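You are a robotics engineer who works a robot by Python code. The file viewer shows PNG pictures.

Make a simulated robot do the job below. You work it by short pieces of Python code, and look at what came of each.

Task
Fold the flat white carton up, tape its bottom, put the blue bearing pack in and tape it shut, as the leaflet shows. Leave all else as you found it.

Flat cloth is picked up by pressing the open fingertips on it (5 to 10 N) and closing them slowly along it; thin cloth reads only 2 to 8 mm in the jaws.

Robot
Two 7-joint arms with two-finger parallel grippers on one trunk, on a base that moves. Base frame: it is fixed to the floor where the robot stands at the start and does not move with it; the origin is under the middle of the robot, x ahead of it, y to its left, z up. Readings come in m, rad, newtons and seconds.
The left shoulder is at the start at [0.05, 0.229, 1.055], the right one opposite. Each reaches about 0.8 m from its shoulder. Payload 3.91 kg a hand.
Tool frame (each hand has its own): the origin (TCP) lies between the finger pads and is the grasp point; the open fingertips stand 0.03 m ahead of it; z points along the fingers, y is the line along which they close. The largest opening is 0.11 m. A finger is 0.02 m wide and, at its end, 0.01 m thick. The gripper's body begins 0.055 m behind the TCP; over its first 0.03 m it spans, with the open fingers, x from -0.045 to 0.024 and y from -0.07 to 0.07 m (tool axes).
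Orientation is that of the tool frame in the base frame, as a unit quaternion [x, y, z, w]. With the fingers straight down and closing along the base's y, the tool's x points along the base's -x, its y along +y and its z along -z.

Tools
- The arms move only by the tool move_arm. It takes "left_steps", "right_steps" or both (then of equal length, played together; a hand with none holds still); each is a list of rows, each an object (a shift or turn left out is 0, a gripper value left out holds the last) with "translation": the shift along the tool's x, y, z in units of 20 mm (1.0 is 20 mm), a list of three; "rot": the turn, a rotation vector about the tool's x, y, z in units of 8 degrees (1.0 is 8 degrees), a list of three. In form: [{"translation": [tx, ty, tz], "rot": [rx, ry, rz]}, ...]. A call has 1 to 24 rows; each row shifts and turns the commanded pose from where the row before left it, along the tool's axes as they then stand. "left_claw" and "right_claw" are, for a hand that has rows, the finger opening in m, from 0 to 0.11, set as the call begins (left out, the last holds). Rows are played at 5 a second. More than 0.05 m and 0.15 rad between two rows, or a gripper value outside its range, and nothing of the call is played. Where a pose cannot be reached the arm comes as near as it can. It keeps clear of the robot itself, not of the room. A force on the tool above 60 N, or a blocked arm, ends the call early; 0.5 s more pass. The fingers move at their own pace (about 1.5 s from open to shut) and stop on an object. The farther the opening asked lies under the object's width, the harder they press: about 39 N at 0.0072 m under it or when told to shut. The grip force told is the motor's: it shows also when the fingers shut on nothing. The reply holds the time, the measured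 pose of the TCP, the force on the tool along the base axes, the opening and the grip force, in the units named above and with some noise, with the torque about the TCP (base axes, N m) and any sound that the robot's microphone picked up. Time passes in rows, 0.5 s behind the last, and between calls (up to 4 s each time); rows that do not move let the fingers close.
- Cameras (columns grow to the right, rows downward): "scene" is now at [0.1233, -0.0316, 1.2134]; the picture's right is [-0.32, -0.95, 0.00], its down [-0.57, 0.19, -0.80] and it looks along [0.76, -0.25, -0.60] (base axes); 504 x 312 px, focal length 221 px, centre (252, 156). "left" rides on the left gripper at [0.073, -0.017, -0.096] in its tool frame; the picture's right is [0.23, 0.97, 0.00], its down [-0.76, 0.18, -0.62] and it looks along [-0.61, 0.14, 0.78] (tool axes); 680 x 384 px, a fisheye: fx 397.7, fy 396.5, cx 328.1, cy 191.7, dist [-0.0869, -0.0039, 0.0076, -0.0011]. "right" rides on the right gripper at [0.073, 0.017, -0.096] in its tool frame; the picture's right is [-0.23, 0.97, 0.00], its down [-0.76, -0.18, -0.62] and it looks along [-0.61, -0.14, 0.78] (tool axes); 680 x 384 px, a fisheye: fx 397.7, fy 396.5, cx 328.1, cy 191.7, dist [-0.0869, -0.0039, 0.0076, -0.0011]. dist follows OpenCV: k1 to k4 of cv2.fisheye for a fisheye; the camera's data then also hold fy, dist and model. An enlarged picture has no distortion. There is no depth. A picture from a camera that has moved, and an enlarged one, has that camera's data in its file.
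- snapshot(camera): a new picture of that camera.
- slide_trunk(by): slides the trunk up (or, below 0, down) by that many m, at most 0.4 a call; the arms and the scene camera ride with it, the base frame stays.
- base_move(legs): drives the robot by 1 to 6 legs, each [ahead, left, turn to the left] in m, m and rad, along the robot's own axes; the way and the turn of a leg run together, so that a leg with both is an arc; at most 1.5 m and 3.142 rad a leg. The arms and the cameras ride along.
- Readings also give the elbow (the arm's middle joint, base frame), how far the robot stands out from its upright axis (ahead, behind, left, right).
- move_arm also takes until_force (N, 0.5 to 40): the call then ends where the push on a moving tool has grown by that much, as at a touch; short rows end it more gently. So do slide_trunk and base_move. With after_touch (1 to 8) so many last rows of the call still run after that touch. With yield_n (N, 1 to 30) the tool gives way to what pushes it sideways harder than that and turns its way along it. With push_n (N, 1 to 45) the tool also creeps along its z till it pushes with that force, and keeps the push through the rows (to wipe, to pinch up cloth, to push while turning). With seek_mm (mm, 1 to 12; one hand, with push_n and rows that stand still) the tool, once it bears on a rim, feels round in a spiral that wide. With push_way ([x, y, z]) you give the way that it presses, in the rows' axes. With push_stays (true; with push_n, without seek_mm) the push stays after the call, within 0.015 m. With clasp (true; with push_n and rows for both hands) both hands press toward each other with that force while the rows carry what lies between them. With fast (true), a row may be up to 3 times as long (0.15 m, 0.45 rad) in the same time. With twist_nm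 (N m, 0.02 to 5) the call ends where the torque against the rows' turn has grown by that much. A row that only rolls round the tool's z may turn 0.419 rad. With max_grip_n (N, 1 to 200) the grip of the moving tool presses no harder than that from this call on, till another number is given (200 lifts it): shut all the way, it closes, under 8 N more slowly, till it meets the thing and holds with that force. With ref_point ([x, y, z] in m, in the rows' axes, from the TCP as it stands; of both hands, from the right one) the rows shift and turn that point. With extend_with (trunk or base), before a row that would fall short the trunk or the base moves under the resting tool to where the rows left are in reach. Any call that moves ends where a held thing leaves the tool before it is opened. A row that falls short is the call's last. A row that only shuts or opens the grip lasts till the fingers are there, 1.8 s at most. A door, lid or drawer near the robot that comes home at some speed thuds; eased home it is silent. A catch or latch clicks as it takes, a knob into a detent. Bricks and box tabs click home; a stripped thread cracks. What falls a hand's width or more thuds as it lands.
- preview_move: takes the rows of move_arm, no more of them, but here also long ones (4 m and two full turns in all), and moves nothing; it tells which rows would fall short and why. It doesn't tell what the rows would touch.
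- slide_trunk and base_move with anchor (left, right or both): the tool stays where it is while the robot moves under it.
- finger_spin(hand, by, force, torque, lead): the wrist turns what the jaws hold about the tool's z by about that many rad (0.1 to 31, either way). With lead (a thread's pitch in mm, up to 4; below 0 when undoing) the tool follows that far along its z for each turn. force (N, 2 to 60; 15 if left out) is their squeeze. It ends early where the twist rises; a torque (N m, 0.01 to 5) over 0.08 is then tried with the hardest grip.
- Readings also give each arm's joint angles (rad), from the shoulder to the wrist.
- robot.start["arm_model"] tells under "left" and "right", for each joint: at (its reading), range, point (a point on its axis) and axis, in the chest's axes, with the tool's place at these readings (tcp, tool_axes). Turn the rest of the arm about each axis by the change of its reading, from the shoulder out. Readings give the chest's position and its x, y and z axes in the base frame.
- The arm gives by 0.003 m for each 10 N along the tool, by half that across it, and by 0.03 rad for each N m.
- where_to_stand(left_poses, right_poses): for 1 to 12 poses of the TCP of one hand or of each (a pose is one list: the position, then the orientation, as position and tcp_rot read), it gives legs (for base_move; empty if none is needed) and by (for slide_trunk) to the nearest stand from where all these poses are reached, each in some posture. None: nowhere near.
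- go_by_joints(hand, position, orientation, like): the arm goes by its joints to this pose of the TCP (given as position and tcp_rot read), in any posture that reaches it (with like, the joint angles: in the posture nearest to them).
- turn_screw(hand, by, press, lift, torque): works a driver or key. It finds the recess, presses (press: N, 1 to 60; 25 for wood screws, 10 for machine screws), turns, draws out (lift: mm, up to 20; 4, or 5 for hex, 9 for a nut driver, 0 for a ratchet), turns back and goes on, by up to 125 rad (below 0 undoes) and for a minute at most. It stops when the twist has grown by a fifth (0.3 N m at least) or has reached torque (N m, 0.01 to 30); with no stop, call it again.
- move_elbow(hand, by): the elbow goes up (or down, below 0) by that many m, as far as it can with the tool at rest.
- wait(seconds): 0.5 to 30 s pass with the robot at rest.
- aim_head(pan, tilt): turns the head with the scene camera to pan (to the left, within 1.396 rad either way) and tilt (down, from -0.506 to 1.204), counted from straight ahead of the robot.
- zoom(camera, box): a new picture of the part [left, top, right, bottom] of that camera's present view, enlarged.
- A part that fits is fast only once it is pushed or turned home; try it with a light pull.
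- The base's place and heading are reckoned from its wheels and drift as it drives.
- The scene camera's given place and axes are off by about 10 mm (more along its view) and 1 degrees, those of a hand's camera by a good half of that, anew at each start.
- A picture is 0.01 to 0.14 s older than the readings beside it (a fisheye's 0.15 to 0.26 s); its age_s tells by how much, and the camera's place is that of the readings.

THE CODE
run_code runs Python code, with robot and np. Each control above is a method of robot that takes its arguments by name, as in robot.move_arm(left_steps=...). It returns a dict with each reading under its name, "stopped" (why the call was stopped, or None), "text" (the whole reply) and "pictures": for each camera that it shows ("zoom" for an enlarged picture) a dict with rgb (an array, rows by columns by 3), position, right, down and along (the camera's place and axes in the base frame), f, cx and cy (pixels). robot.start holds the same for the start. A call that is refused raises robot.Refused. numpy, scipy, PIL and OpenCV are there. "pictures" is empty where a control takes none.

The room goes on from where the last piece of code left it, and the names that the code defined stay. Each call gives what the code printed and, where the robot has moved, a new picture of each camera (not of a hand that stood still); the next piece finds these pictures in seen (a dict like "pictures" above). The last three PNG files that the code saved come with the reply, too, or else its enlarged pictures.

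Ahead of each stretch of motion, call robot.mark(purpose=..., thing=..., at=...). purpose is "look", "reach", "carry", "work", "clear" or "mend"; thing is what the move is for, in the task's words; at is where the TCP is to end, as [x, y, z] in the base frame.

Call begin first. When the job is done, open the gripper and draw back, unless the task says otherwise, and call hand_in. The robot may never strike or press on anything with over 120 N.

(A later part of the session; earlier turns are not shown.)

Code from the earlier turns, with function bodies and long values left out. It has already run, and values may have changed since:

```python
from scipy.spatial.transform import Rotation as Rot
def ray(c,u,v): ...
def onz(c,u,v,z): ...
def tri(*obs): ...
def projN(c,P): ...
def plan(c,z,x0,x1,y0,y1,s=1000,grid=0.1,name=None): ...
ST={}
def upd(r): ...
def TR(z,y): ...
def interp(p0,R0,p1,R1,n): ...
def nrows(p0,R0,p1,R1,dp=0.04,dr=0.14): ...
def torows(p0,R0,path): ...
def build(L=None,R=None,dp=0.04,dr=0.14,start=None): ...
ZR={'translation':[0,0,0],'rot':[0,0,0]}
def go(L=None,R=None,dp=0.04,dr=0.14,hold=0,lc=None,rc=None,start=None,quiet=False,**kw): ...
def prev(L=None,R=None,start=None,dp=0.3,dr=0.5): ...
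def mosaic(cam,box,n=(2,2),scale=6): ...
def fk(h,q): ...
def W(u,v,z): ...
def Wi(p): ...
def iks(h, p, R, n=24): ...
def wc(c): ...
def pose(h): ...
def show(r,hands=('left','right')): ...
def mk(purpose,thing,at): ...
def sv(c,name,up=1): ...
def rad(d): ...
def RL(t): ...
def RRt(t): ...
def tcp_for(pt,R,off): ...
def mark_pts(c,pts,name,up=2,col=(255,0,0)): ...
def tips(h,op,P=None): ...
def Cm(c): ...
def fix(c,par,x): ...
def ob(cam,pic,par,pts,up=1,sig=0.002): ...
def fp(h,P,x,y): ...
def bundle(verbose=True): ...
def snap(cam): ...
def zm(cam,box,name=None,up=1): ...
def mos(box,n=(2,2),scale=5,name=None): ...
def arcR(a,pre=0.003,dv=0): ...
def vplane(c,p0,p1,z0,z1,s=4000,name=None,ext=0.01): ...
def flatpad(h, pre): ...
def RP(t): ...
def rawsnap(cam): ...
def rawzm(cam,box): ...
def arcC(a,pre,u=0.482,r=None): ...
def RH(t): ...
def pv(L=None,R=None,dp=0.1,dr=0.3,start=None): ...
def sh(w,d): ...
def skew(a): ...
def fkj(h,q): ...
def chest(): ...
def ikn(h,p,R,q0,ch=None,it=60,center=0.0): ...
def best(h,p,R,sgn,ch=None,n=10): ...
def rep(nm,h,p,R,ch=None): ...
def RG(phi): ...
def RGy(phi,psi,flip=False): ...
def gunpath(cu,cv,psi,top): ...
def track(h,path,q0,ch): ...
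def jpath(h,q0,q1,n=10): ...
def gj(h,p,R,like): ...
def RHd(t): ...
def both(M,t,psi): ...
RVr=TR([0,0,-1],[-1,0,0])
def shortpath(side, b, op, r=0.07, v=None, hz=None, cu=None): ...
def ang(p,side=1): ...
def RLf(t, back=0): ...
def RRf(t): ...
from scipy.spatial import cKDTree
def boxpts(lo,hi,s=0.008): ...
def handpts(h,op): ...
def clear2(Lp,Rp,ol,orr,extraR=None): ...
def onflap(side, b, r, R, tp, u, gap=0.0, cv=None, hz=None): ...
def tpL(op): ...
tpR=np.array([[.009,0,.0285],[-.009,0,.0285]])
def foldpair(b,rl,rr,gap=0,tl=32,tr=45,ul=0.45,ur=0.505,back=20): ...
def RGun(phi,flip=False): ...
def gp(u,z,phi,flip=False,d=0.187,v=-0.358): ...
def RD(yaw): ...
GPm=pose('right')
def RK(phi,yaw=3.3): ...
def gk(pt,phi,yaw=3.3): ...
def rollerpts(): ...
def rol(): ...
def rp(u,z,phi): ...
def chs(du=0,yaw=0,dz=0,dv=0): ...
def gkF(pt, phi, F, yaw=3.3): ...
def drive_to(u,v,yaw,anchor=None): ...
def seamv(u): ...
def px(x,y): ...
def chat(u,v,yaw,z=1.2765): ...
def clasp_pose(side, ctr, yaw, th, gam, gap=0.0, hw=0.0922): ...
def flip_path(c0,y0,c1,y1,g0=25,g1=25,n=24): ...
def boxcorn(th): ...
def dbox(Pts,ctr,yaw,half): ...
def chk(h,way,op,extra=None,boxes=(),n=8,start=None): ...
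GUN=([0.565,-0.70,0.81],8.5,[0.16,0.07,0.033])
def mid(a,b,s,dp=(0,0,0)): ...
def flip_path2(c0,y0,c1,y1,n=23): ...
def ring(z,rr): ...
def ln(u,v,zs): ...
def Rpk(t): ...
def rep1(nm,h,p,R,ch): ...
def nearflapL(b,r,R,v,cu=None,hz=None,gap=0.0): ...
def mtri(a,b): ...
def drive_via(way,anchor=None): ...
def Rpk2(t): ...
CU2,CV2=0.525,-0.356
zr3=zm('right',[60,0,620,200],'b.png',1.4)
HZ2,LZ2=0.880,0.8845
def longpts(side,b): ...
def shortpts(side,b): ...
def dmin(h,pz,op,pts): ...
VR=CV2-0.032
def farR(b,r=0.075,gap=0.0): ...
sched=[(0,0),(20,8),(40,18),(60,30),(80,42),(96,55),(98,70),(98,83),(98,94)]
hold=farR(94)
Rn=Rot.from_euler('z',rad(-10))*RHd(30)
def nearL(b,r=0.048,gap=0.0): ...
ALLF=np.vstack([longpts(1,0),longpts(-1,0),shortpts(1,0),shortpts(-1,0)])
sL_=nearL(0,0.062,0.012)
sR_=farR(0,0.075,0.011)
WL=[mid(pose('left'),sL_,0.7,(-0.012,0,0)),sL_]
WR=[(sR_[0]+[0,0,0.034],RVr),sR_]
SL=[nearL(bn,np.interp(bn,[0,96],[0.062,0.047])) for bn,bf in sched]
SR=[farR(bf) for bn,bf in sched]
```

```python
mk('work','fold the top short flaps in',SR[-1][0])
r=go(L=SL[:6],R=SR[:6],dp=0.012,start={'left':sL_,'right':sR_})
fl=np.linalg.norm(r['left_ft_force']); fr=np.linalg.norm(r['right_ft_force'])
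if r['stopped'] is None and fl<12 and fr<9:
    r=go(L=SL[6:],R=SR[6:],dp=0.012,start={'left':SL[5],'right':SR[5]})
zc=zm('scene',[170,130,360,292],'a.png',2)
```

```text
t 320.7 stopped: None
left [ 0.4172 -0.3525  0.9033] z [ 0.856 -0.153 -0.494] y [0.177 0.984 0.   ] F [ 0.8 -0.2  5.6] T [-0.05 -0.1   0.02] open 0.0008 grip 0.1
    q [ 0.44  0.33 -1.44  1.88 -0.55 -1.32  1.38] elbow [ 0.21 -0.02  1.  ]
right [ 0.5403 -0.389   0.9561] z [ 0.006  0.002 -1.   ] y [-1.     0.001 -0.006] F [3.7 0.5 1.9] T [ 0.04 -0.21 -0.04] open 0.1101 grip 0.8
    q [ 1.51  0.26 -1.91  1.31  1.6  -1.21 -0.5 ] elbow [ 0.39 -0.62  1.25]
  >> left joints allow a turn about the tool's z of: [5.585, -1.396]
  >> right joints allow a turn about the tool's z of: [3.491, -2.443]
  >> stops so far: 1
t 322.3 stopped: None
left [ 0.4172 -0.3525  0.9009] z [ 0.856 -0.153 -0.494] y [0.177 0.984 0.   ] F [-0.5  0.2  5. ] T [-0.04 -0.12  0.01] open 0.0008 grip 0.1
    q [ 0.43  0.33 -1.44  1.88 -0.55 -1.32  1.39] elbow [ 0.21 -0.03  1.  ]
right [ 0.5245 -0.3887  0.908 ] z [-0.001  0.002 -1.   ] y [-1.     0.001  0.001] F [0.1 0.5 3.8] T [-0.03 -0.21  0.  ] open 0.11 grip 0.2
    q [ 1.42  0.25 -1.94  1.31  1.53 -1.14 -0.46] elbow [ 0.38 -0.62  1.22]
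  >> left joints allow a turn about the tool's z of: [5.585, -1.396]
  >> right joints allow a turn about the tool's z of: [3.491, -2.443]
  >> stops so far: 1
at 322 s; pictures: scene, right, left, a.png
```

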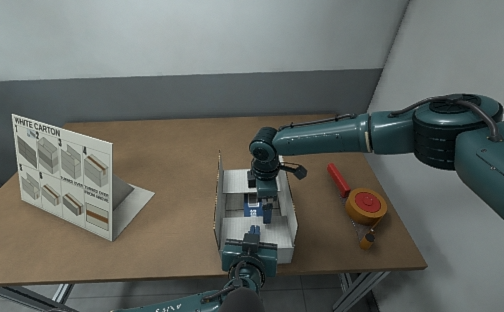

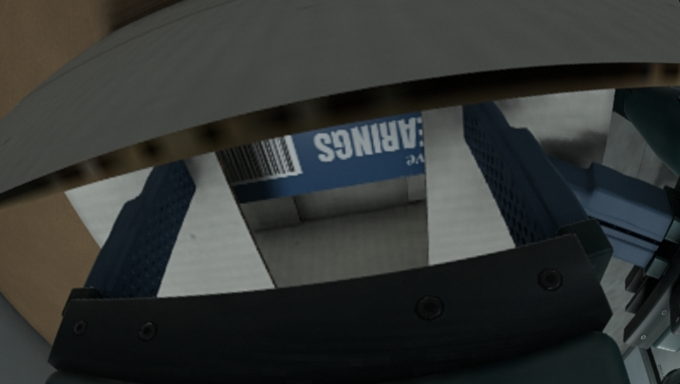

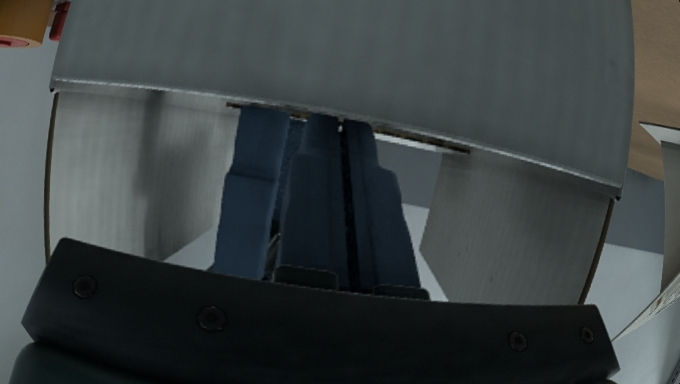

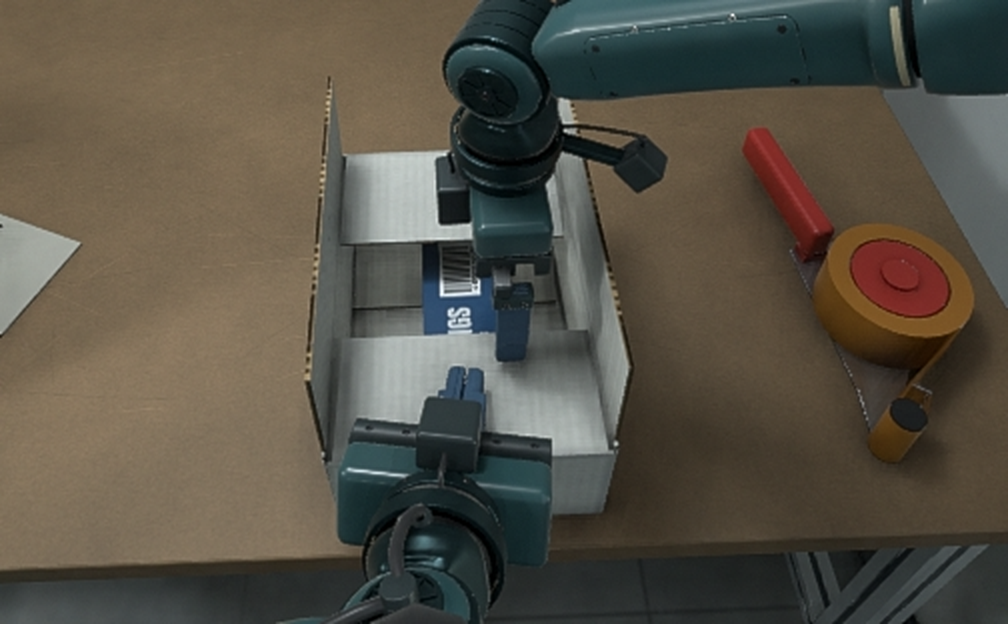

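```python
def flapang(c_,x,y,side):
    o,d=ray(c_,x,y); best_=None
    bs=np.linspace(60,120,601); e=[]
    for b in bs:
        q=np.array([CU2+side*(0.1305-0.088*np.sin(rad(b))),HZ2+0.088*np.cos(rad(b))]); dd=d[[0,2]]/np.linalg.norm(d[[0,2]]); w=q-o[[0,2]]
        e.append(abs(w[0]*dd[1]-w[1]*dd[0]))
    return bs[np.argmin(e)],min(e)
print(flapang(zc,400/2,243/2,1),flapang(zc,420/2,336/2,-1))
opL=0.036; Rl=RLf(40,20); UL=0.425
def leftL(b,r=0.068,gap=0.0,R=None,u=None): R=R or Rl; return (onflap(1,b,r,R,tpL(opL),u or UL,gap,CV2,LZ2),R)
gL=leftL(0,0.068,0.012)
cur=SL[-1]
WL=[(cur[0]+[-0.012,0.002,0.014],Rn),(cur[0]+[-0.075,0.02,0.04],Rn),mid((cur[0]+[-0.075,0.02,0.04],Rn),gL,0.75,(-0.04,0.022,0)),gL]
OB=np.vstack([longpts(1,0),longpts(-1,0),shortpts(-1,90)])
for w,op in zip(WL,(0,0.02,0.036,0.036)):
    print([round(dmin('left',z,op,OB),3) for z in interp(*cur,*w,6)],min(clear2(z,pose('right'),op,0.11) for z in interp(*cur,*w,4)).round(3)); cur=w
FLp=[leftL(b) for b in(0,15,30,45,62)]
print([round(clear2(z,pose('right'),opL,0.11),3) for z in FLp],[z[0].round(3) for z in FLp])
print(pv(L=WL+FLp))
```

```text
(np.float64(94.7), np.float64(3.420449594526698e-05)) (np.float64(91.9), np.float64(3.6832806926734296e-05))
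[np.float64(0.002), np.float64(0.002), np.float64(0.004), np.float64(0.006), np.float64(0.008), np.float64(0.01)] 0.016
[np.float64(0.015), np.float64(0.019), np.float64(0.023), np.float64(0.029), np.float64(0.037), np.float64(0.046)] 0.037
[np.float64(0.035), np.float64(0.024), np.float64(0.015), np.float64(0.013), np.float64(0.017), np.float64(0.025)] 0.087
[np.float64(0.018), np.float64(0.01), np.float64(0.008), np.float64(0.007), np.float64(0.006), np.float64(0.008)] 0.065
[np.float64(0.055), np.float64(0.041), np.float64(0.032), np.float64(0.029), np.float64(0.03)] [array([ 0.413, -0.259,  0.986]), array([ 0.413, -0.278,  0.986]), array([ 0.413, -0.295,  0.98 ]), array([ 0.413, -0.311,  0.97 ]), array([ 0.413, -0.325,  0.953])]
every row is in reach [n=11]
at 322 s; pictures: scene
```

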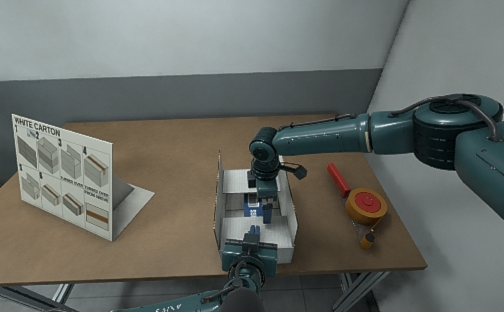

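```python
gL=leftL(0,0.066,0.009)
cur=SL[-1]
w2=(cur[0]+[-0.07,0.02,0.045],Rn); w3=(gL[0]+[-0.052,0,0.003],Rl)
WL=[(cur[0]+[-0.012,0.002,0.016],Rn),w2,w3,gL]
for w,op in zip(WL,(0,0.036,0.036,0.036)):
    print([round(float(dmin('left',z,op,OB)),3) for z in interp(*cur,*w,6)],min(clear2(z,pose('right'),op,0.11) for z in interp(*cur,*w,4)).round(3)); cur=w
t=pv(L=WL); print(t); assert t.startswith('every')
mk('reach','left top long flap',gL[0])
r=go(L=WL[:2],dp=0.02,start={'left':SL[-1]},quiet=True)
r=go(L=WL[2:],dp=0.02,dr=0.12,lc=opL,start={'left':w2})
print(Wi(r['right_ft_force']))
zc=zm('scene',[170,130,360,292],'a.png',2)
```

```text
[0.002, 0.003, 0.005, 0.007, 0.01, 0.011] 0.016
[0.017, 0.022, 0.027, 0.032, 0.038, 0.045] 0.036
[0.033, 0.024, 0.014, 0.009, 0.012, 0.018] 0.082
[0.013, 0.012, 0.012, 0.011, 0.009, 0.009] 0.062
every row is in reach [n=7]
t 326.6 stopped: None
left [ 0.4127 -0.2499  0.9833] z [ 0.26  -0.642 -0.721] y [ 0.224  0.767 -0.601] F [-0.5 -0.5 -0.3] T [-0.01 -0.02 -0.02] open 0.0356 grip 0.1
    q [ 0.75  0.95 -1.19  2.15  1.1  -0.79  0.94] elbow [0.21 0.13 1.14]
  >> left joints allow a turn about the tool's z of: [5.585, -2.793]
  >> stops so far: 1
[-0.0733 -1.1021  4.1   ]
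at 327 s; pictures: scene, left, a.png
```

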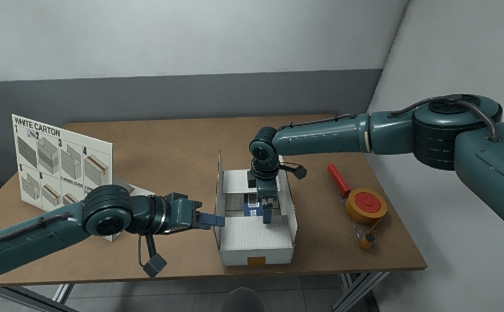

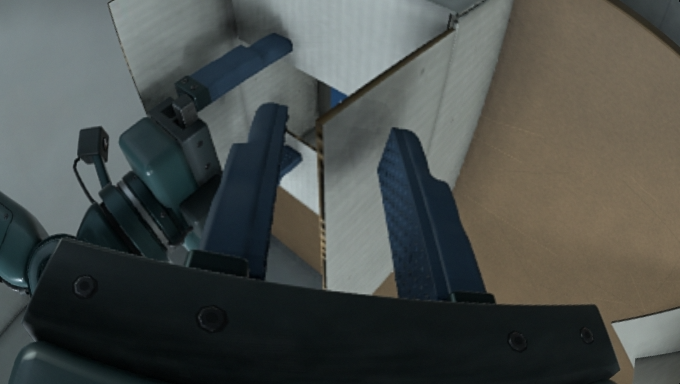

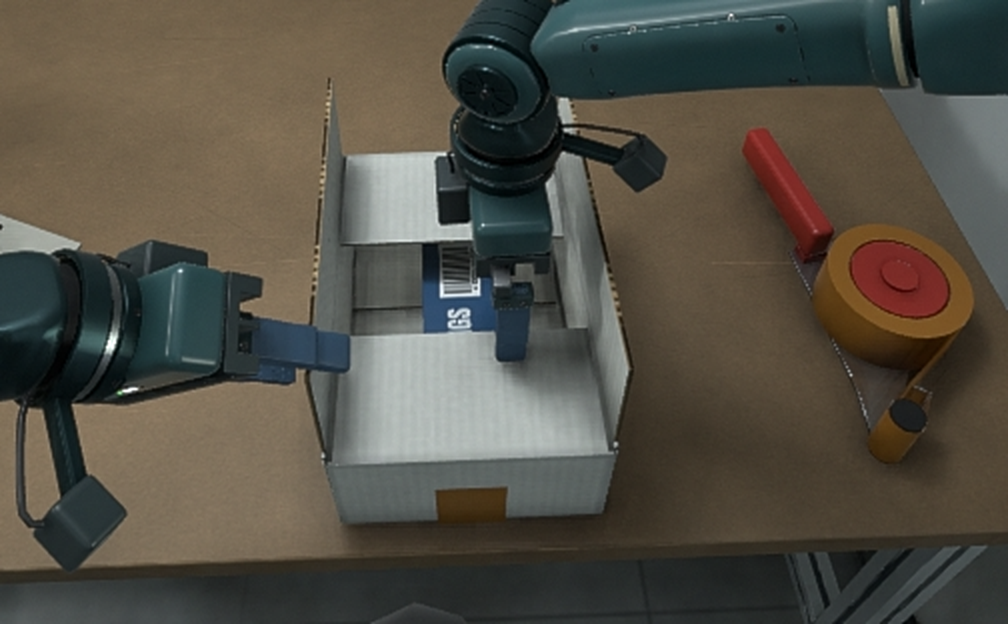

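```python
FLp=[leftL(b,rr) for b,rr in((0,0.066),(15,0.065),(30,0.064),(45,0.064),(62,0.064))]
mk('work','fold the left top long flap',FLp[-1][0])
r=go(L=FLp[:3],dp=0.009,start={'left':gL})
print(Wi(r['right_ft_force']))
zc_=zm('scene',[170,130,360,292],'a.png',2)
d=np.abs(zc_['rgb'][255:266,160:310].astype(int)-zc['rgb'][255:266,160:310].astype(int)).mean(); print('change at the bottom edge',d)
```

```text
t 328.1 stopped: None
left [ 0.4123 -0.2904  0.9762] z [ 0.263 -0.636 -0.725] y [ 0.22   0.771 -0.597] F [-0.6  6.6  2.9] T [ 0.22  0.02 -0.01] open 0.0364 grip 1.5
    q [ 0.74  0.81 -1.21  2.13  0.95 -0.86  1.06] elbow [0.23 0.1  1.11]
  >> left joints allow a turn about the tool's z of: [5.934, -2.618]
  >> stops so far: 1
[ 1.5892 -3.3903  4.8   ]
change at the bottom edge 3.784040404040404
at 328 s; pictures: scene, left, a.png
```

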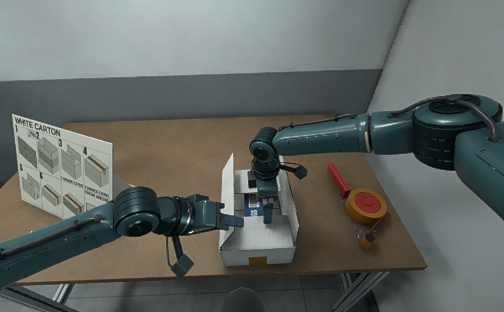

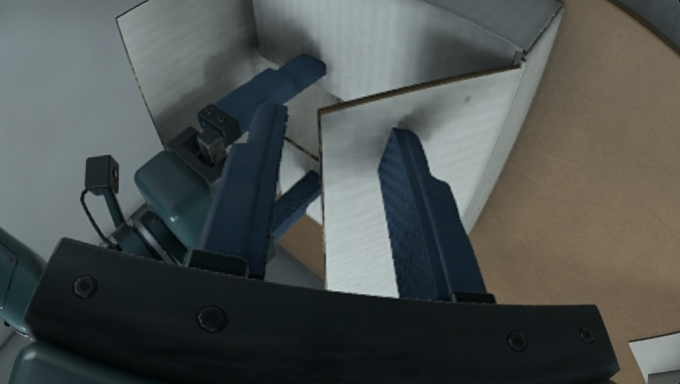

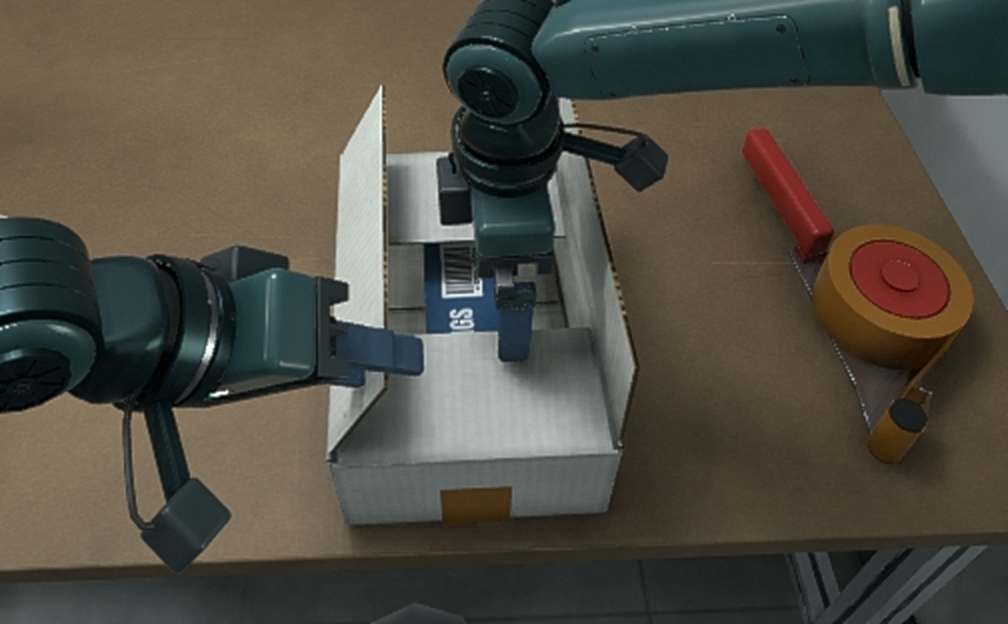

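```python
prev=FLp[2]; CV2=-0.359
FLp=[leftL(b,rr) for b,rr in((42,0.063),(54,0.063),(67,0.063))]
r=go(L=FLp,dp=0.009,start={'left':prev})
print(Wi(r['right_ft_force']))
zc=zm('scene',[170,130,360,292],'a.png',2)
```

```text
t 329.6 stopped: None
left [ 0.4126 -0.3227  0.947 ] z [ 0.265 -0.634 -0.727] y [ 0.222  0.773 -0.594] F [0.1 6.3 4. ] T [ 0.26 -0.02  0.04] open 0.0363 grip 0.8
    q [ 0.69  0.69 -1.24  2.04  0.84 -0.85  1.09] elbow [0.24 0.08 1.08]
  >> left joints allow a turn about the tool's z of: [6.109, -2.618]
  >> stops so far: 1
[ 0.1702 -2.7606  5.    ]
at 330 s; pictures: scene, left, a.png
```

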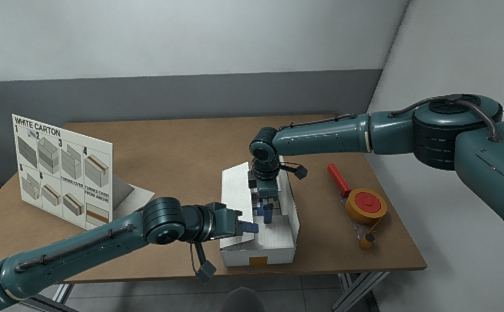

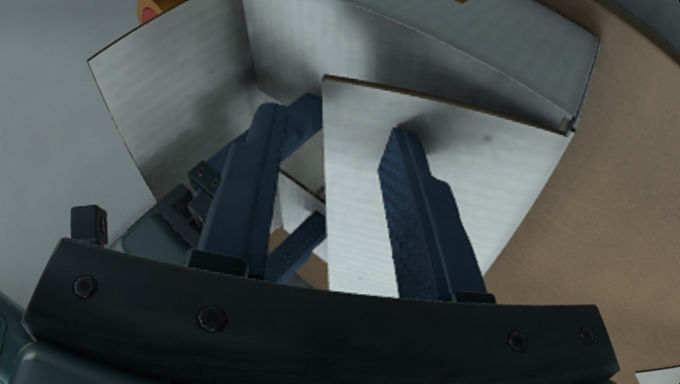

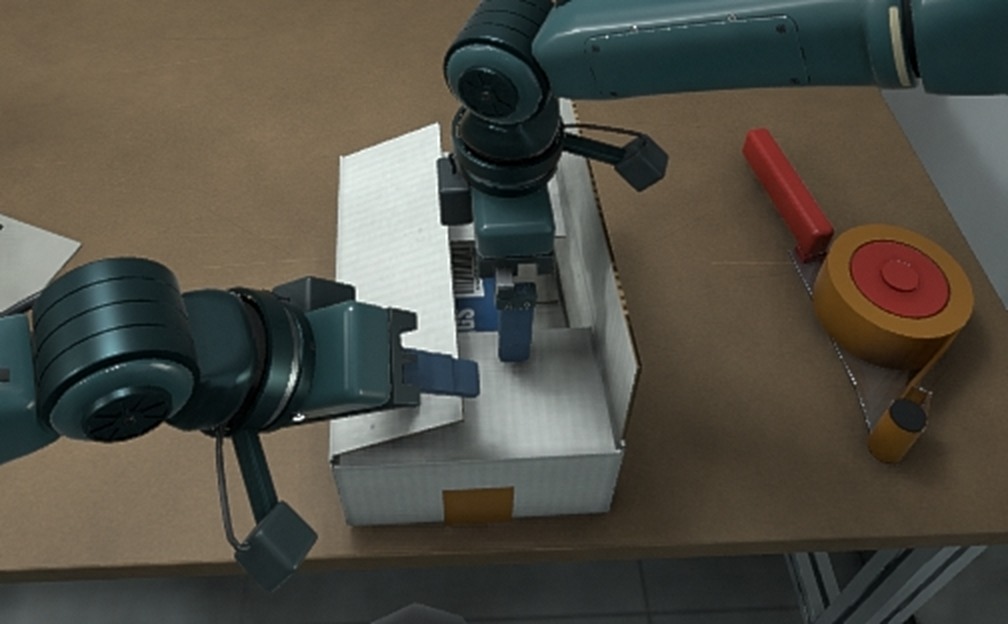

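```python
Hh=np.array([onz(zc,x/2,y/2,0.8845) for x,y in[(333,459),(625,446),(341,157)]]); print(Hh.round(4))
print('flap tips',onz(zc,640/2,367/2,0.975))
CV2=-0.3585; UR=0.527; Rr=RRf(45)
def rightR(b,r=0.066,gap=0.0): return (onflap(-1,b,r,Rr,tpR,UR,gap,CV2,LZ2),Rr)
gR_=rightR(0,0.066,0.012); p,R=pose('right'); Lnow=pose('left')
WR=[(p+[0.003,-0.002,0.06],R),(p+[0.004,-0.025,0.115],RRf(8)),(np.array([UR,gR_[0][1]-0.004,1.005]),RRf(35)),gR_]
OB=np.vstack([longpts(1,63),longpts(-1,0)]); cur=(p,R)
for w in WR:
    print([round(float(dmin('right',z,0.11,OB)),3) for z in interp(*cur,*w,6)],min(clear2(Lnow,z,opL,0.11) for z in interp(*cur,*w,4)).round(3)); cur=w
FRp=[rightR(b) for b in(0,15,30,45,63)]
print([round(clear2(Lnow,z,opL,0.11),3) for z in FRp], [round(dmin('left',Lnow,opL,longpts(-1,b)),3) for b in(30,45,55,63,70,80)])
for b in(70,80,90):
    a=leftL(b,0.066); z=rightR(b,0.062); print(b,round(clear2(a,z,opL,0.11),3),round(dmin('left',a,opL,longpts(-1,b)),3))
Rs=RLf(0,20)
for u in(0.425,0.435):
  for rr in(0.062,0.05):
    sp=(np.array([u,CV2,LZ2+0.003+0.003])-Rs.apply([0,0,0.0295]),Rs); print(u,rr,round(clear2(sp,rightR(90,rr),0.05,0.11),3),round(clear2(sp,rightR(90,rr),0.036,0.11),3))
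print(pv(R=WR+FRp))
```

```text
[[ 0.396  -0.2696  0.8845]
 [ 0.3924 -0.4519  0.8845]
 [ 0.6528 -0.2653  0.8845]]
flap tips [ 0.3957 -0.4494  0.975 ]
[0.028, 0.029, 0.03, 0.03, 0.031, 0.033] 0.031
[0.04, 0.037, 0.035, 0.032, 0.031, 0.031] 0.036
[0.021, 0.012, 0.009, 0.012, 0.015, 0.023] 0.081
[0.02, 0.018, 0.017, 0.016, 0.015, 0.014] 0.106
[np.float64(0.095), np.float64(0.079), np.float64(0.063), np.float64(0.051), np.float64(0.048)] [np.float64(0.043), np.float64(0.021), np.float64(0.011), np.float64(0.013), np.float64(0.019), np.float64(0.032)]
70 0.044 0.015
80 0.04 0.02
90 0.037 0.017
0.425 0.062 0.019 0.019
0.425 0.05 0.019 0.019
0.435 0.062 0.009 0.009
0.435 0.05 0.009 0.009
every row is in reach [n=10]
at 330 s; pictures: scene
```

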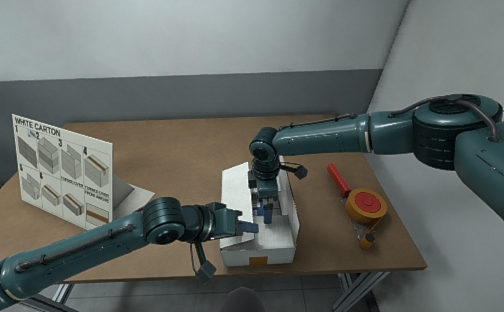

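```python
WR=[(p+[0.003,-0.002,0.06],R),(p+[0.004,-0.025,0.122],RRf(8)),(np.array([UR,gR_[0][1]-0.004,1.012]),RRf(35)),gR_]
mk('reach','right top long flap',gR_[0])
r=go(R=WR,dp=0.025,dr=0.12)
print(Wi(r['left_ft_force']))
zc=zm('scene',[170,130,360,292],'a.png',2)
```

```text
t 332.5 stopped: None
right [ 0.5259 -0.4891  0.9684] z [ 0.007  0.712 -0.702] y [-1.     0.009 -0.001] F [0.3 0.2 0. ] T [-0.03 -0.02  0.02] open 0.1097 grip 0.0
    q [ 1.18  0.85 -1.54  1.48  2.12 -0.9  -1.28] elbow [ 0.29 -0.78  1.19]
  >> right joints allow a turn about the tool's z of: [4.712, -1.745]
  >> stops so far: 1
[-1.0073  2.5895  4.9   ]
at 332 s; pictures: scene, right, a.png
```

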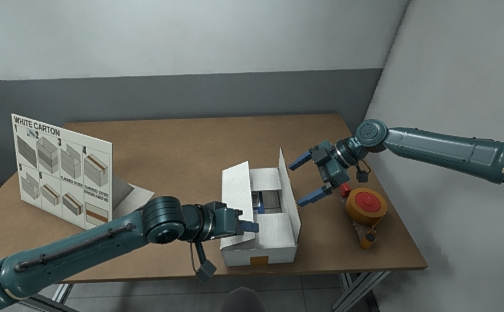

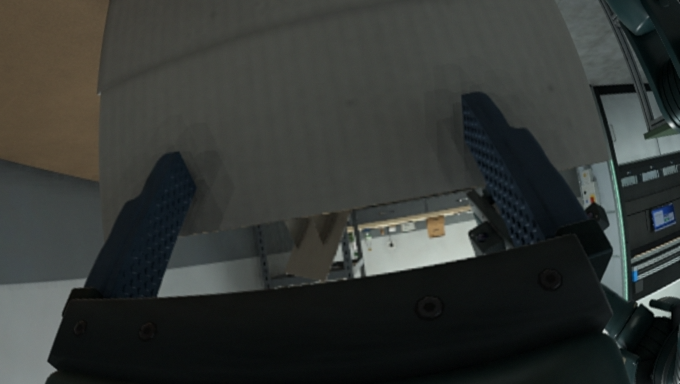

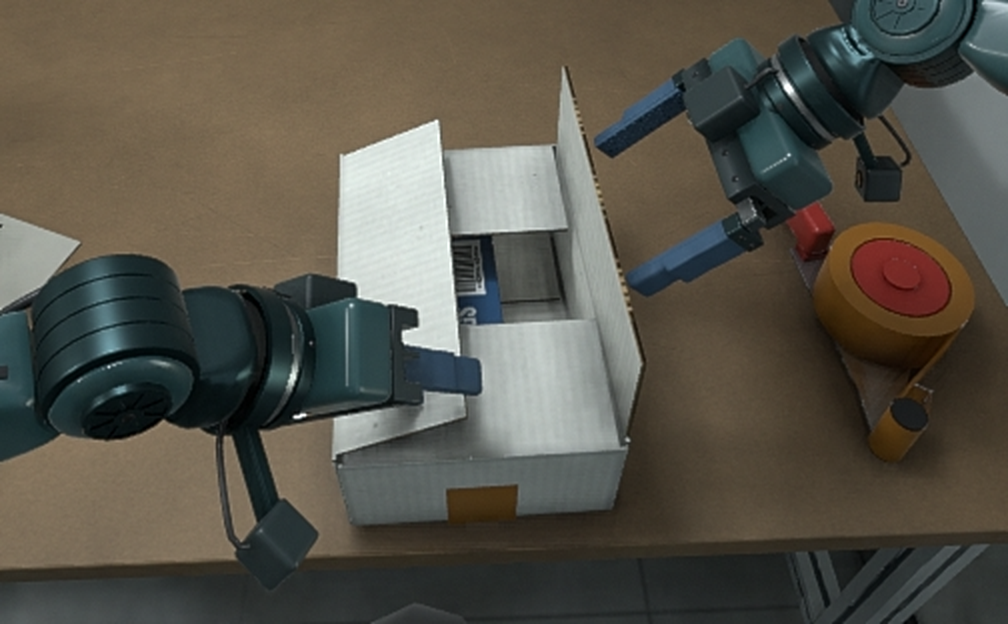

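```python
Hh=np.array([onz(zc,x/2,y/2,0.8845) for x,y in[(335,458),(629,441),(341,155)]]); print(Hh.round(4))
print(flapang(zc,500/2,233/2,1),flapang(zc,540/2,322/2,-1))
CV2=-0.360
FRp=[rightR(b,rr) for b,rr in((0,0.066),(15,0.066),(30,0.065),(45,0.064),(63,0.063))]
mk('work','fold the right top long flap',FRp[-1][0])
r=go(R=FRp,dp=0.009,start={'right':gR_})
print(Wi(r['left_ft_force']))
zc=zm('scene',[170,130,360,292],'a.png',2)
```

```text
[[ 0.3956 -0.2712  0.8845]
 [ 0.3943 -0.4546  0.8845]
 [ 0.6529 -0.2657  0.8845]]
(np.float64(91.6), np.float64(1.4455065252105825e-05)) (np.float64(86.8), np.float64(2.455948065083202e-06))
t 335.5 stopped: None
right [ 0.5249 -0.4164  0.9406] z [-0.003  0.708 -0.706] y [-1.    -0.003  0.001] F [ 0.2 -5.6  4.5] T [-0.11  0.25  0.34] open 0.1097 grip 0.1
    q [ 1.18  0.67 -1.61  1.43  2.06 -0.78 -1.19] elbow [ 0.32 -0.74  1.18]
  >> right joints allow a turn about the tool's z of: [4.538, -1.92]
  >> stops so far: 1
[-0.0451  3.5508  3.7   ]
at 335 s; pictures: scene, right, a.png
```

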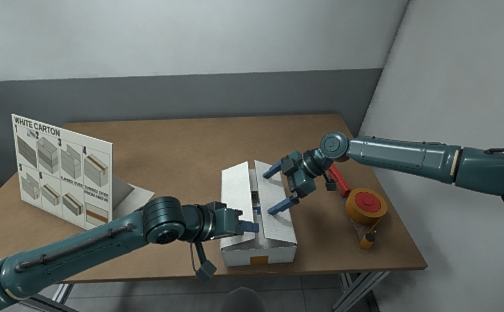

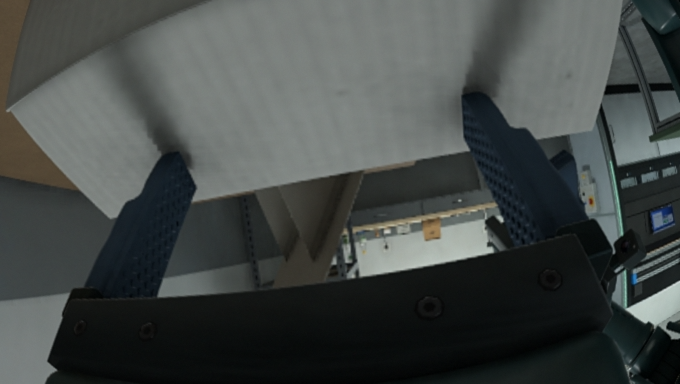

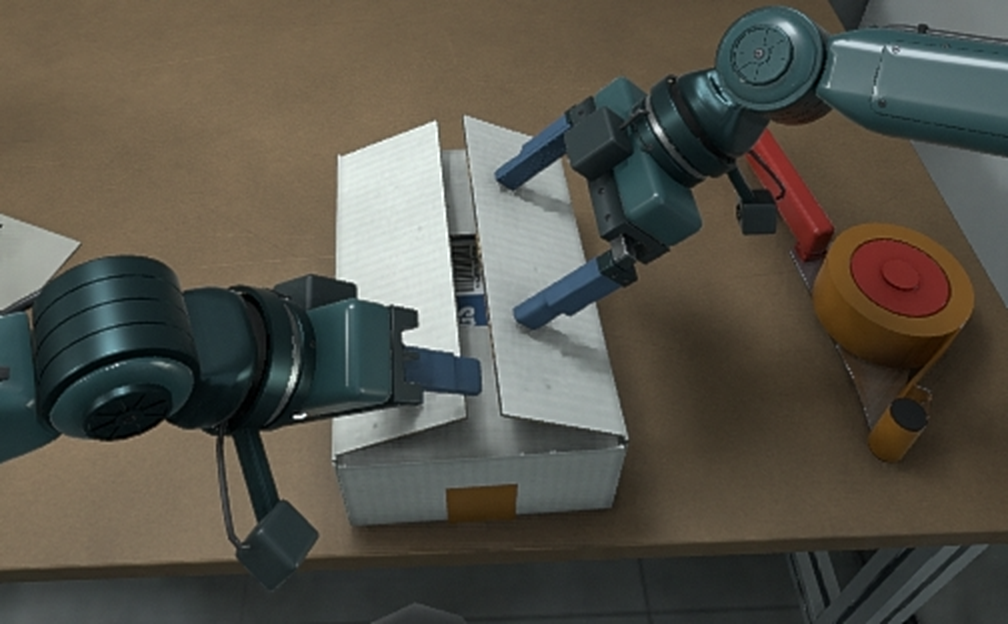

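```python
prevL,prevR=FLp[-1],FRp[-1]
CV2=-0.3625; FLp=[leftL(b,rr) for b,rr in((74,0.064),(83,0.066),(92,0.068))]
CV2=-0.360; FRp=[rightR(b,rr) for b,rr in((73,0.062),(83,0.061),(92,0.061))]
mk('work','press both top long flaps flat',FRp[-1][0])
r=go(L=FLp,R=FRp,dp=0.007,start={'left':prevL,'right':prevR})
zc=zm('scene',[170,130,360,292],'a.png',2)
```

```text
t 337.1 stopped: None
left [ 0.412  -0.3356  0.9248] z [ 0.269 -0.637 -0.722] y [ 0.224  0.771 -0.596] F [0.4 7.2 9.2] T [ 0.28 -0.07  0.04] open 0.0361 grip 0.0
    q [ 0.67  0.64 -1.27  1.97  0.78 -0.81  1.1 ] elbow [0.24 0.06 1.07]
right [ 0.5234 -0.4069  0.9153] z [-0.001  0.71  -0.704] y [-1.     0.001  0.003] F [-1.  -3.2  5.9] T [-0.01  0.16  0.09] open 0.1097 grip 0.0
    q [ 1.12  0.63 -1.6   1.37  2.05 -0.75 -1.23] elbow [ 0.32 -0.73  1.16]
  >> left joints allow a turn about the tool's z of: [6.109, -2.618]
  >> right joints allow a turn about the tool's z of: [4.712, -1.745]
  >> stops so far: 1
at 337 s; pictures: scene, right, left, a.png
```

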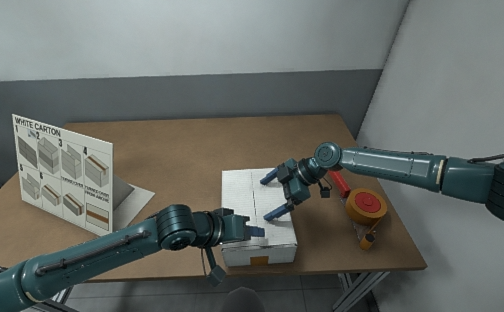

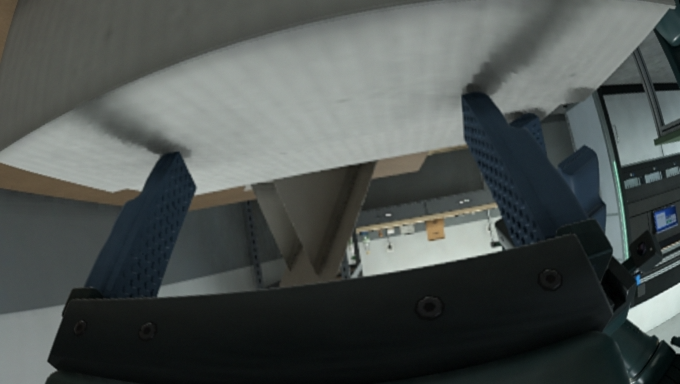

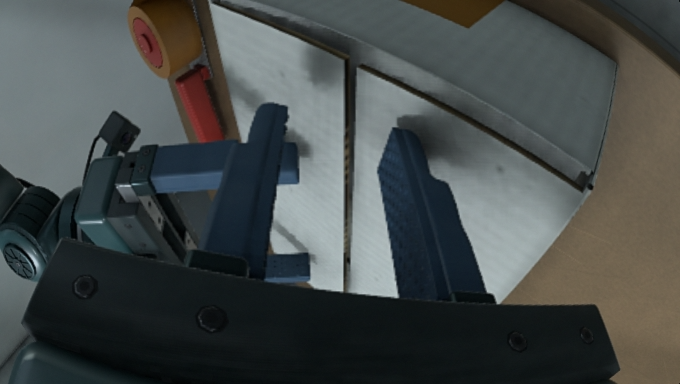

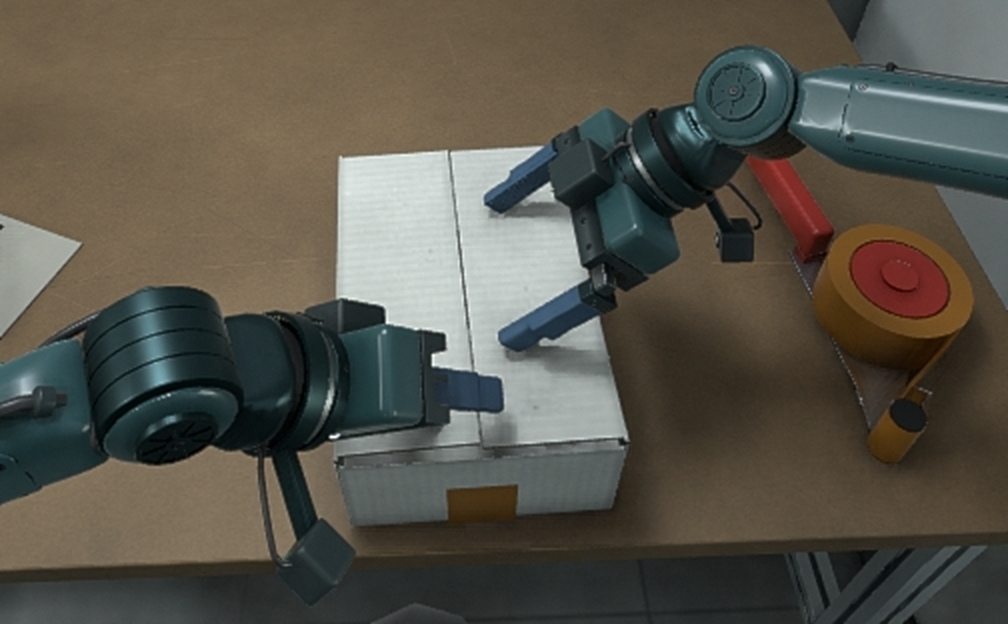

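```python
zt=0.886
s1=onz(zc,482/2,445/2,zt); s2=onz(zc,449/2,151/2,zt); print(s1,s2,np.degrees(np.arctan2(s2[1]-s1[1],s2[0]-s1[0])))
print(tpL(opL))
CV2=-0.3625
UT=[leftL(92,0.068,R=RLf(t,20),u=0.425) for t in(40,30,20,10,0)]
for z in UT:
    tips=z[0]+z[1].apply([[0,0.0225,0.0295],[0,-0.0225,0.0295]]); print(z[0].round(4),tips.round(4).tolist(),round(clear2(z,pose('right'),opL,0.11),3))
print(FLp[-1][0],pose('left')[0],pv(L=UT))
```

```text
[ 0.398  -0.3625  0.886 ] [ 0.6519 -0.3561  0.886 ] 1.4421198408270628
[[0.     0.018  0.0295]
 [0.     0.026  0.028 ]]
[ 0.4126 -0.3405  0.9211] [[0.4253, -0.3422, 0.8863], [0.4154, -0.3767, 0.9135]] 0.032
[ 0.4127 -0.3468  0.9203] [[0.4253, -0.3421, 0.8857], [0.4176, -0.381, 0.9068]] 0.028
[ 0.4132 -0.3529  0.9183] [[0.4253, -0.3419, 0.8851], [0.42, -0.3842, 0.8995]] 0.028
[ 0.414  -0.3587  0.9154] [[0.4253, -0.3417, 0.8844], [0.4226, -0.386, 0.8918]] 0.02
[ 0.4152 -0.3641  0.9127] [[0.4253, -0.3416, 0.885], [0.4253, -0.3866, 0.885]] 0.015
[ 0.4126 -0.3405  0.9211] [ 0.412  -0.3356  0.9248] every row is in reach [n=5]
at 337 s; pictures: scene
```

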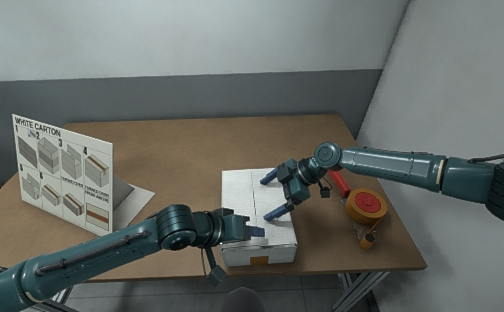

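```python
mk('work','hold both top long flaps shut',UT[-1][0])
r=go(L=UT[1:],dr=0.09,start={'left':UT[0]})
p,R=pose('left')
r=upd(robot.move_arm(left_steps=[ZR]*5,push_n=17,push_way=[float(x) for x in R.inv().apply([0,0,-1])],push_stays=True)); show(r)
zc=zm('scene',[170,130,360,292],'a.png',2)
```

```text
t 339.0 stopped: None
left [ 0.4144 -0.3629  0.916 ] z [ 0.346  0.002 -0.938] y [0.002 1.    0.003] F [0.6 0.5 9.9] T [ 0.01 -0.04 -0.06] open 0.0356 grip 0.1
    q [ 0.81  0.19 -1.4   1.79  0.49 -1.67  1.42] elbow [ 0.3  -0.07  1.07]
  >> left joints allow a turn about the tool's z of: [5.236, -2.094]
  >> stops so far: 1
t 340.2 stopped: None
left [ 0.415  -0.3633  0.9162] z [ 0.35   0.002 -0.937] y [0.    1.    0.002] F [ 1.2  3.2 15.9] T [ 0.12 -0.08 -0.05] open 0.0356 grip 0.0
    q [ 0.81  0.2  -1.4   1.79  0.48 -1.66  1.42] elbow [ 0.31 -0.07  1.06]
right [ 0.5237 -0.4058  0.9122] z [ 0.004  0.711 -0.703] y [-1.     0.005 -0.   ] F [-1.2 -0.   2.1] T [0.02 0.05 0.03] open 0.11 grip 0.5
    q [ 1.11  0.62 -1.6   1.37  2.05 -0.74 -1.23] elbow [ 0.32 -0.73  1.16]
  >> left joints allow a turn about the tool's z of: [5.236, -2.094]
  >> stops so far: 1
at 340 s; pictures: scene, left, a.png
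```

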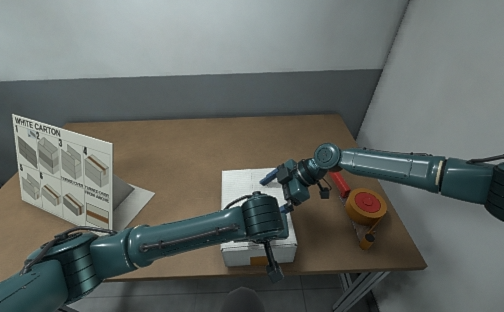

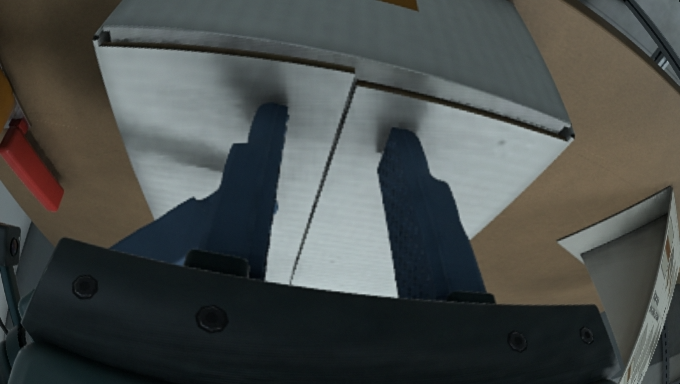

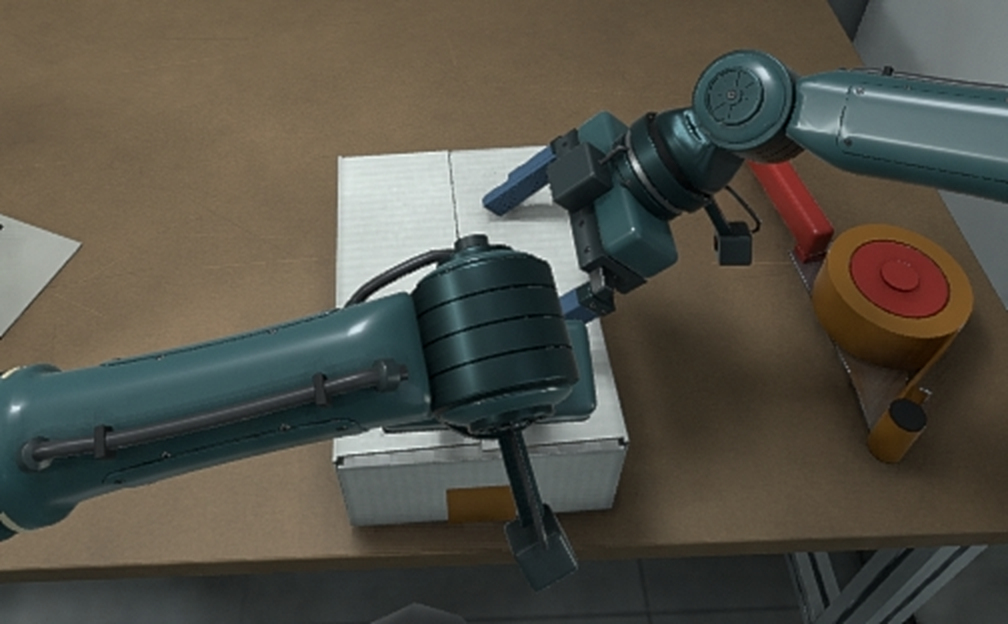

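```python
GP2=(GPm[0]+[0,0.0025,0],RD(8.5))
p,R=pose('right'); hov=(GP2[0]+[0,0,0.15],GP2[1])
WR=[(p+[0.005,-0.02,0.03],R),hov]
CLOSED=([CU2,-0.3595,0.833],1.4,[0.134,0.092,0.054])
chk('right',WR[1:],0.11,None,[CLOSED,GUN],start=WR[0])
print(min(clear2(pose('left'),z,opL,0.11) for z in interp(*WR[0],*hov,8)))
t=pv(R=WR); print(t); assert t.startswith('every')
mk('reach','tape dispenser',GP2[0])
r=go(R=WR,rc=0.05,dp=0.03,dr=0.13)
r=upd(robot.slide_trunk(by=-0.085,anchor='left')); show(r); print(chest()[0])
```

```text
right [0.026 0.075 0.131 0.456]
0.0367669838016585
every row is in reach [n=7]
t 344.2 stopped: None
right [ 0.6181 -0.6702  0.9655] z [ 0.002 -0.    -1.   ] y [-0.152  0.988 -0.   ] F [-0.   0.6  0.3] T [ 0.01  0.04 -0.01] open 0.05 grip 0.1
    q [ 1.53  0.64 -1.98  0.96  1.8  -1.2   0.15] elbow [ 0.34 -0.73  1.25]
  >> right joints allow a turn about the tool's z of: [2.967, -3.142]
  >> stops so far: 1
t 345.9 stopped: None
left [ 0.415  -0.3633  0.9163] z [ 0.348  0.001 -0.938] y [-0.002  1.     0.   ] F [ 0.6  3.1 12.9] T [ 0.13 -0.06 -0.02] open 0.0356 grip 0.1
    q [ 0.91  0.16 -1.29  1.92  0.61 -1.87  1.43] elbow [ 0.33 -0.08  1.01]
right [ 0.6186 -0.6701  0.8797] z [ 0.002 -0.    -1.   ] y [-0.152  0.988 -0.   ] F [-0.3 -0.1 -0.4] T [0. 0. 0.] open 0.05 grip 0.1
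    q [ 1.54  0.63 -2.    0.96  1.82 -1.19  0.14] elbow [ 0.35 -0.73  1.18]
  >> stops so far: 1
[ 0.0318 -0.34    1.1923]
at 346 s; pictures: scene, right
```

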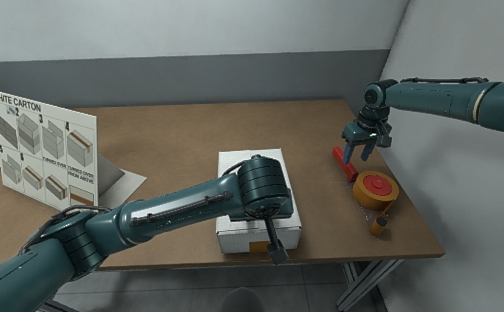

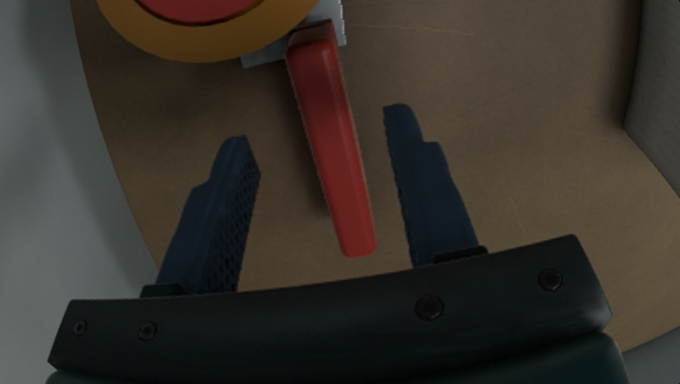

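```python
cr=snap('right'); p,R=pose('right')
cp=dict(cr); Rprev=RD(8.34); dR=Rprev*R.inv(); pprev=np.array([0.615,-0.671,0.8899])
cp['position']=pprev+dR.apply(np.array(cr['position'])-p)
for k in('right','down','along'): cp[k]=dR.apply(cr[k])
ds=[onz(cr,*b,z)-onz(cp,*a,z) for a,b,z in[((358,251),(358,255),0.828),((342,46),(343,44),0.783),((246,69),(242,67),0.783)]]; print(np.round(ds,4))
sh=np.mean(ds,0); GP2=(np.array([0.6156,-0.6721,0.816])+sh,RD(8.4)); print(GP2[0])
q0=np.array(ST['left_joint angles']); Lh=pose('left')
for u,v,y in[(0.06,-0.338,6),(0.1,-0.335,13),(0.13,-0.33,21)]:
    e,m,el,qs=track('left',[Lh],q0,chat(u,v,y,1.192)); q0=qs[-1]; print(y,round(e,4),m.round(2),q0.round(2),el[-1].round(2))
print(pv(R=[GP2]))
```

```text
[[-0.0039  0.0011  0.    ]
 [-0.0005  0.0012  0.    ]
 [-0.001   0.0014  0.    ]]
[ 0.6138 -0.6709  0.816 ]
6 0.0 [0.42] [ 1.33  0.09 -1.7   1.93  0.94 -1.59  1.76] [ 0.38 -0.07  1.12]
13 0.0 [0.34] [ 1.42 -0.07 -1.79  1.94  1.   -1.52  1.85] [ 0.4  -0.07  1.14]
21 0.0 [0.2] [ 1.38 -0.2  -1.8   1.93  0.99 -1.55  1.82] [ 0.4  -0.07  1.13]
every row is in reach [n=1]
at 346 s; pictures: scene
```

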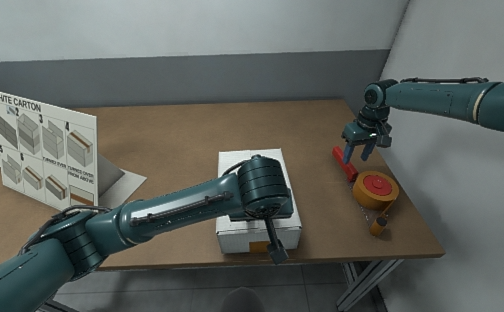

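```python
GP2=(np.array([0.6148,-0.6709,0.816]),RD(8.4))
mk('reach','tape dispenser',GP2[0])
r=go(R=[GP2],dp=0.016,quiet=True)
r=upd(robot.move_arm(right_steps=[ZR]*3,right_claw=0.0)); show(r,('right',))
GPm2=pose('right')
assert 0.019<r['right_opening']<0.025
mk('carry','tape dispenser to the far wall of the carton',GP2[0]+[0,0,0.06])
r=go(R=[(GP2[0]+[0,0,0.06],GP2[1])],dp=0.02)
sv(snap('right'),'a.png',1.5)
```

```text
t 348.5 stopped: None
right [ 0.6142 -0.6715  0.8163] z [-0.002  0.002 -1.   ] y [-0.142  0.99   0.002] F [ 0.5 -0.2  0.8] T [-0.01 -0.06 -0.03] open 0.0221 grip 39.0
    q [ 1.39  0.57 -1.97  0.83  1.8  -1.11  0.1 ] elbow [ 0.35 -0.72  1.14]
  >> right joints allow a turn about the tool's z of: [2.967, -2.967]
  >> stops so far: 1
t 349.7 stopped: None
right [ 0.6154 -0.6708  0.876 ] z [ 0.004  0.004 -1.   ] y [-0.15   0.989  0.003] F [ 0.7 -0.5 -4.2] T [ 0.13 -0.27  0.  ] open 0.0221 grip 39.1
    q [ 1.53  0.65 -1.99  0.99  1.8  -1.18  0.16] elbow [ 0.34 -0.74  1.17]
  >> right joints allow a turn about the tool's z of: [2.967, -3.142]
  >> stops so far: 1
at 350 s; pictures: scene, right, a.png
```

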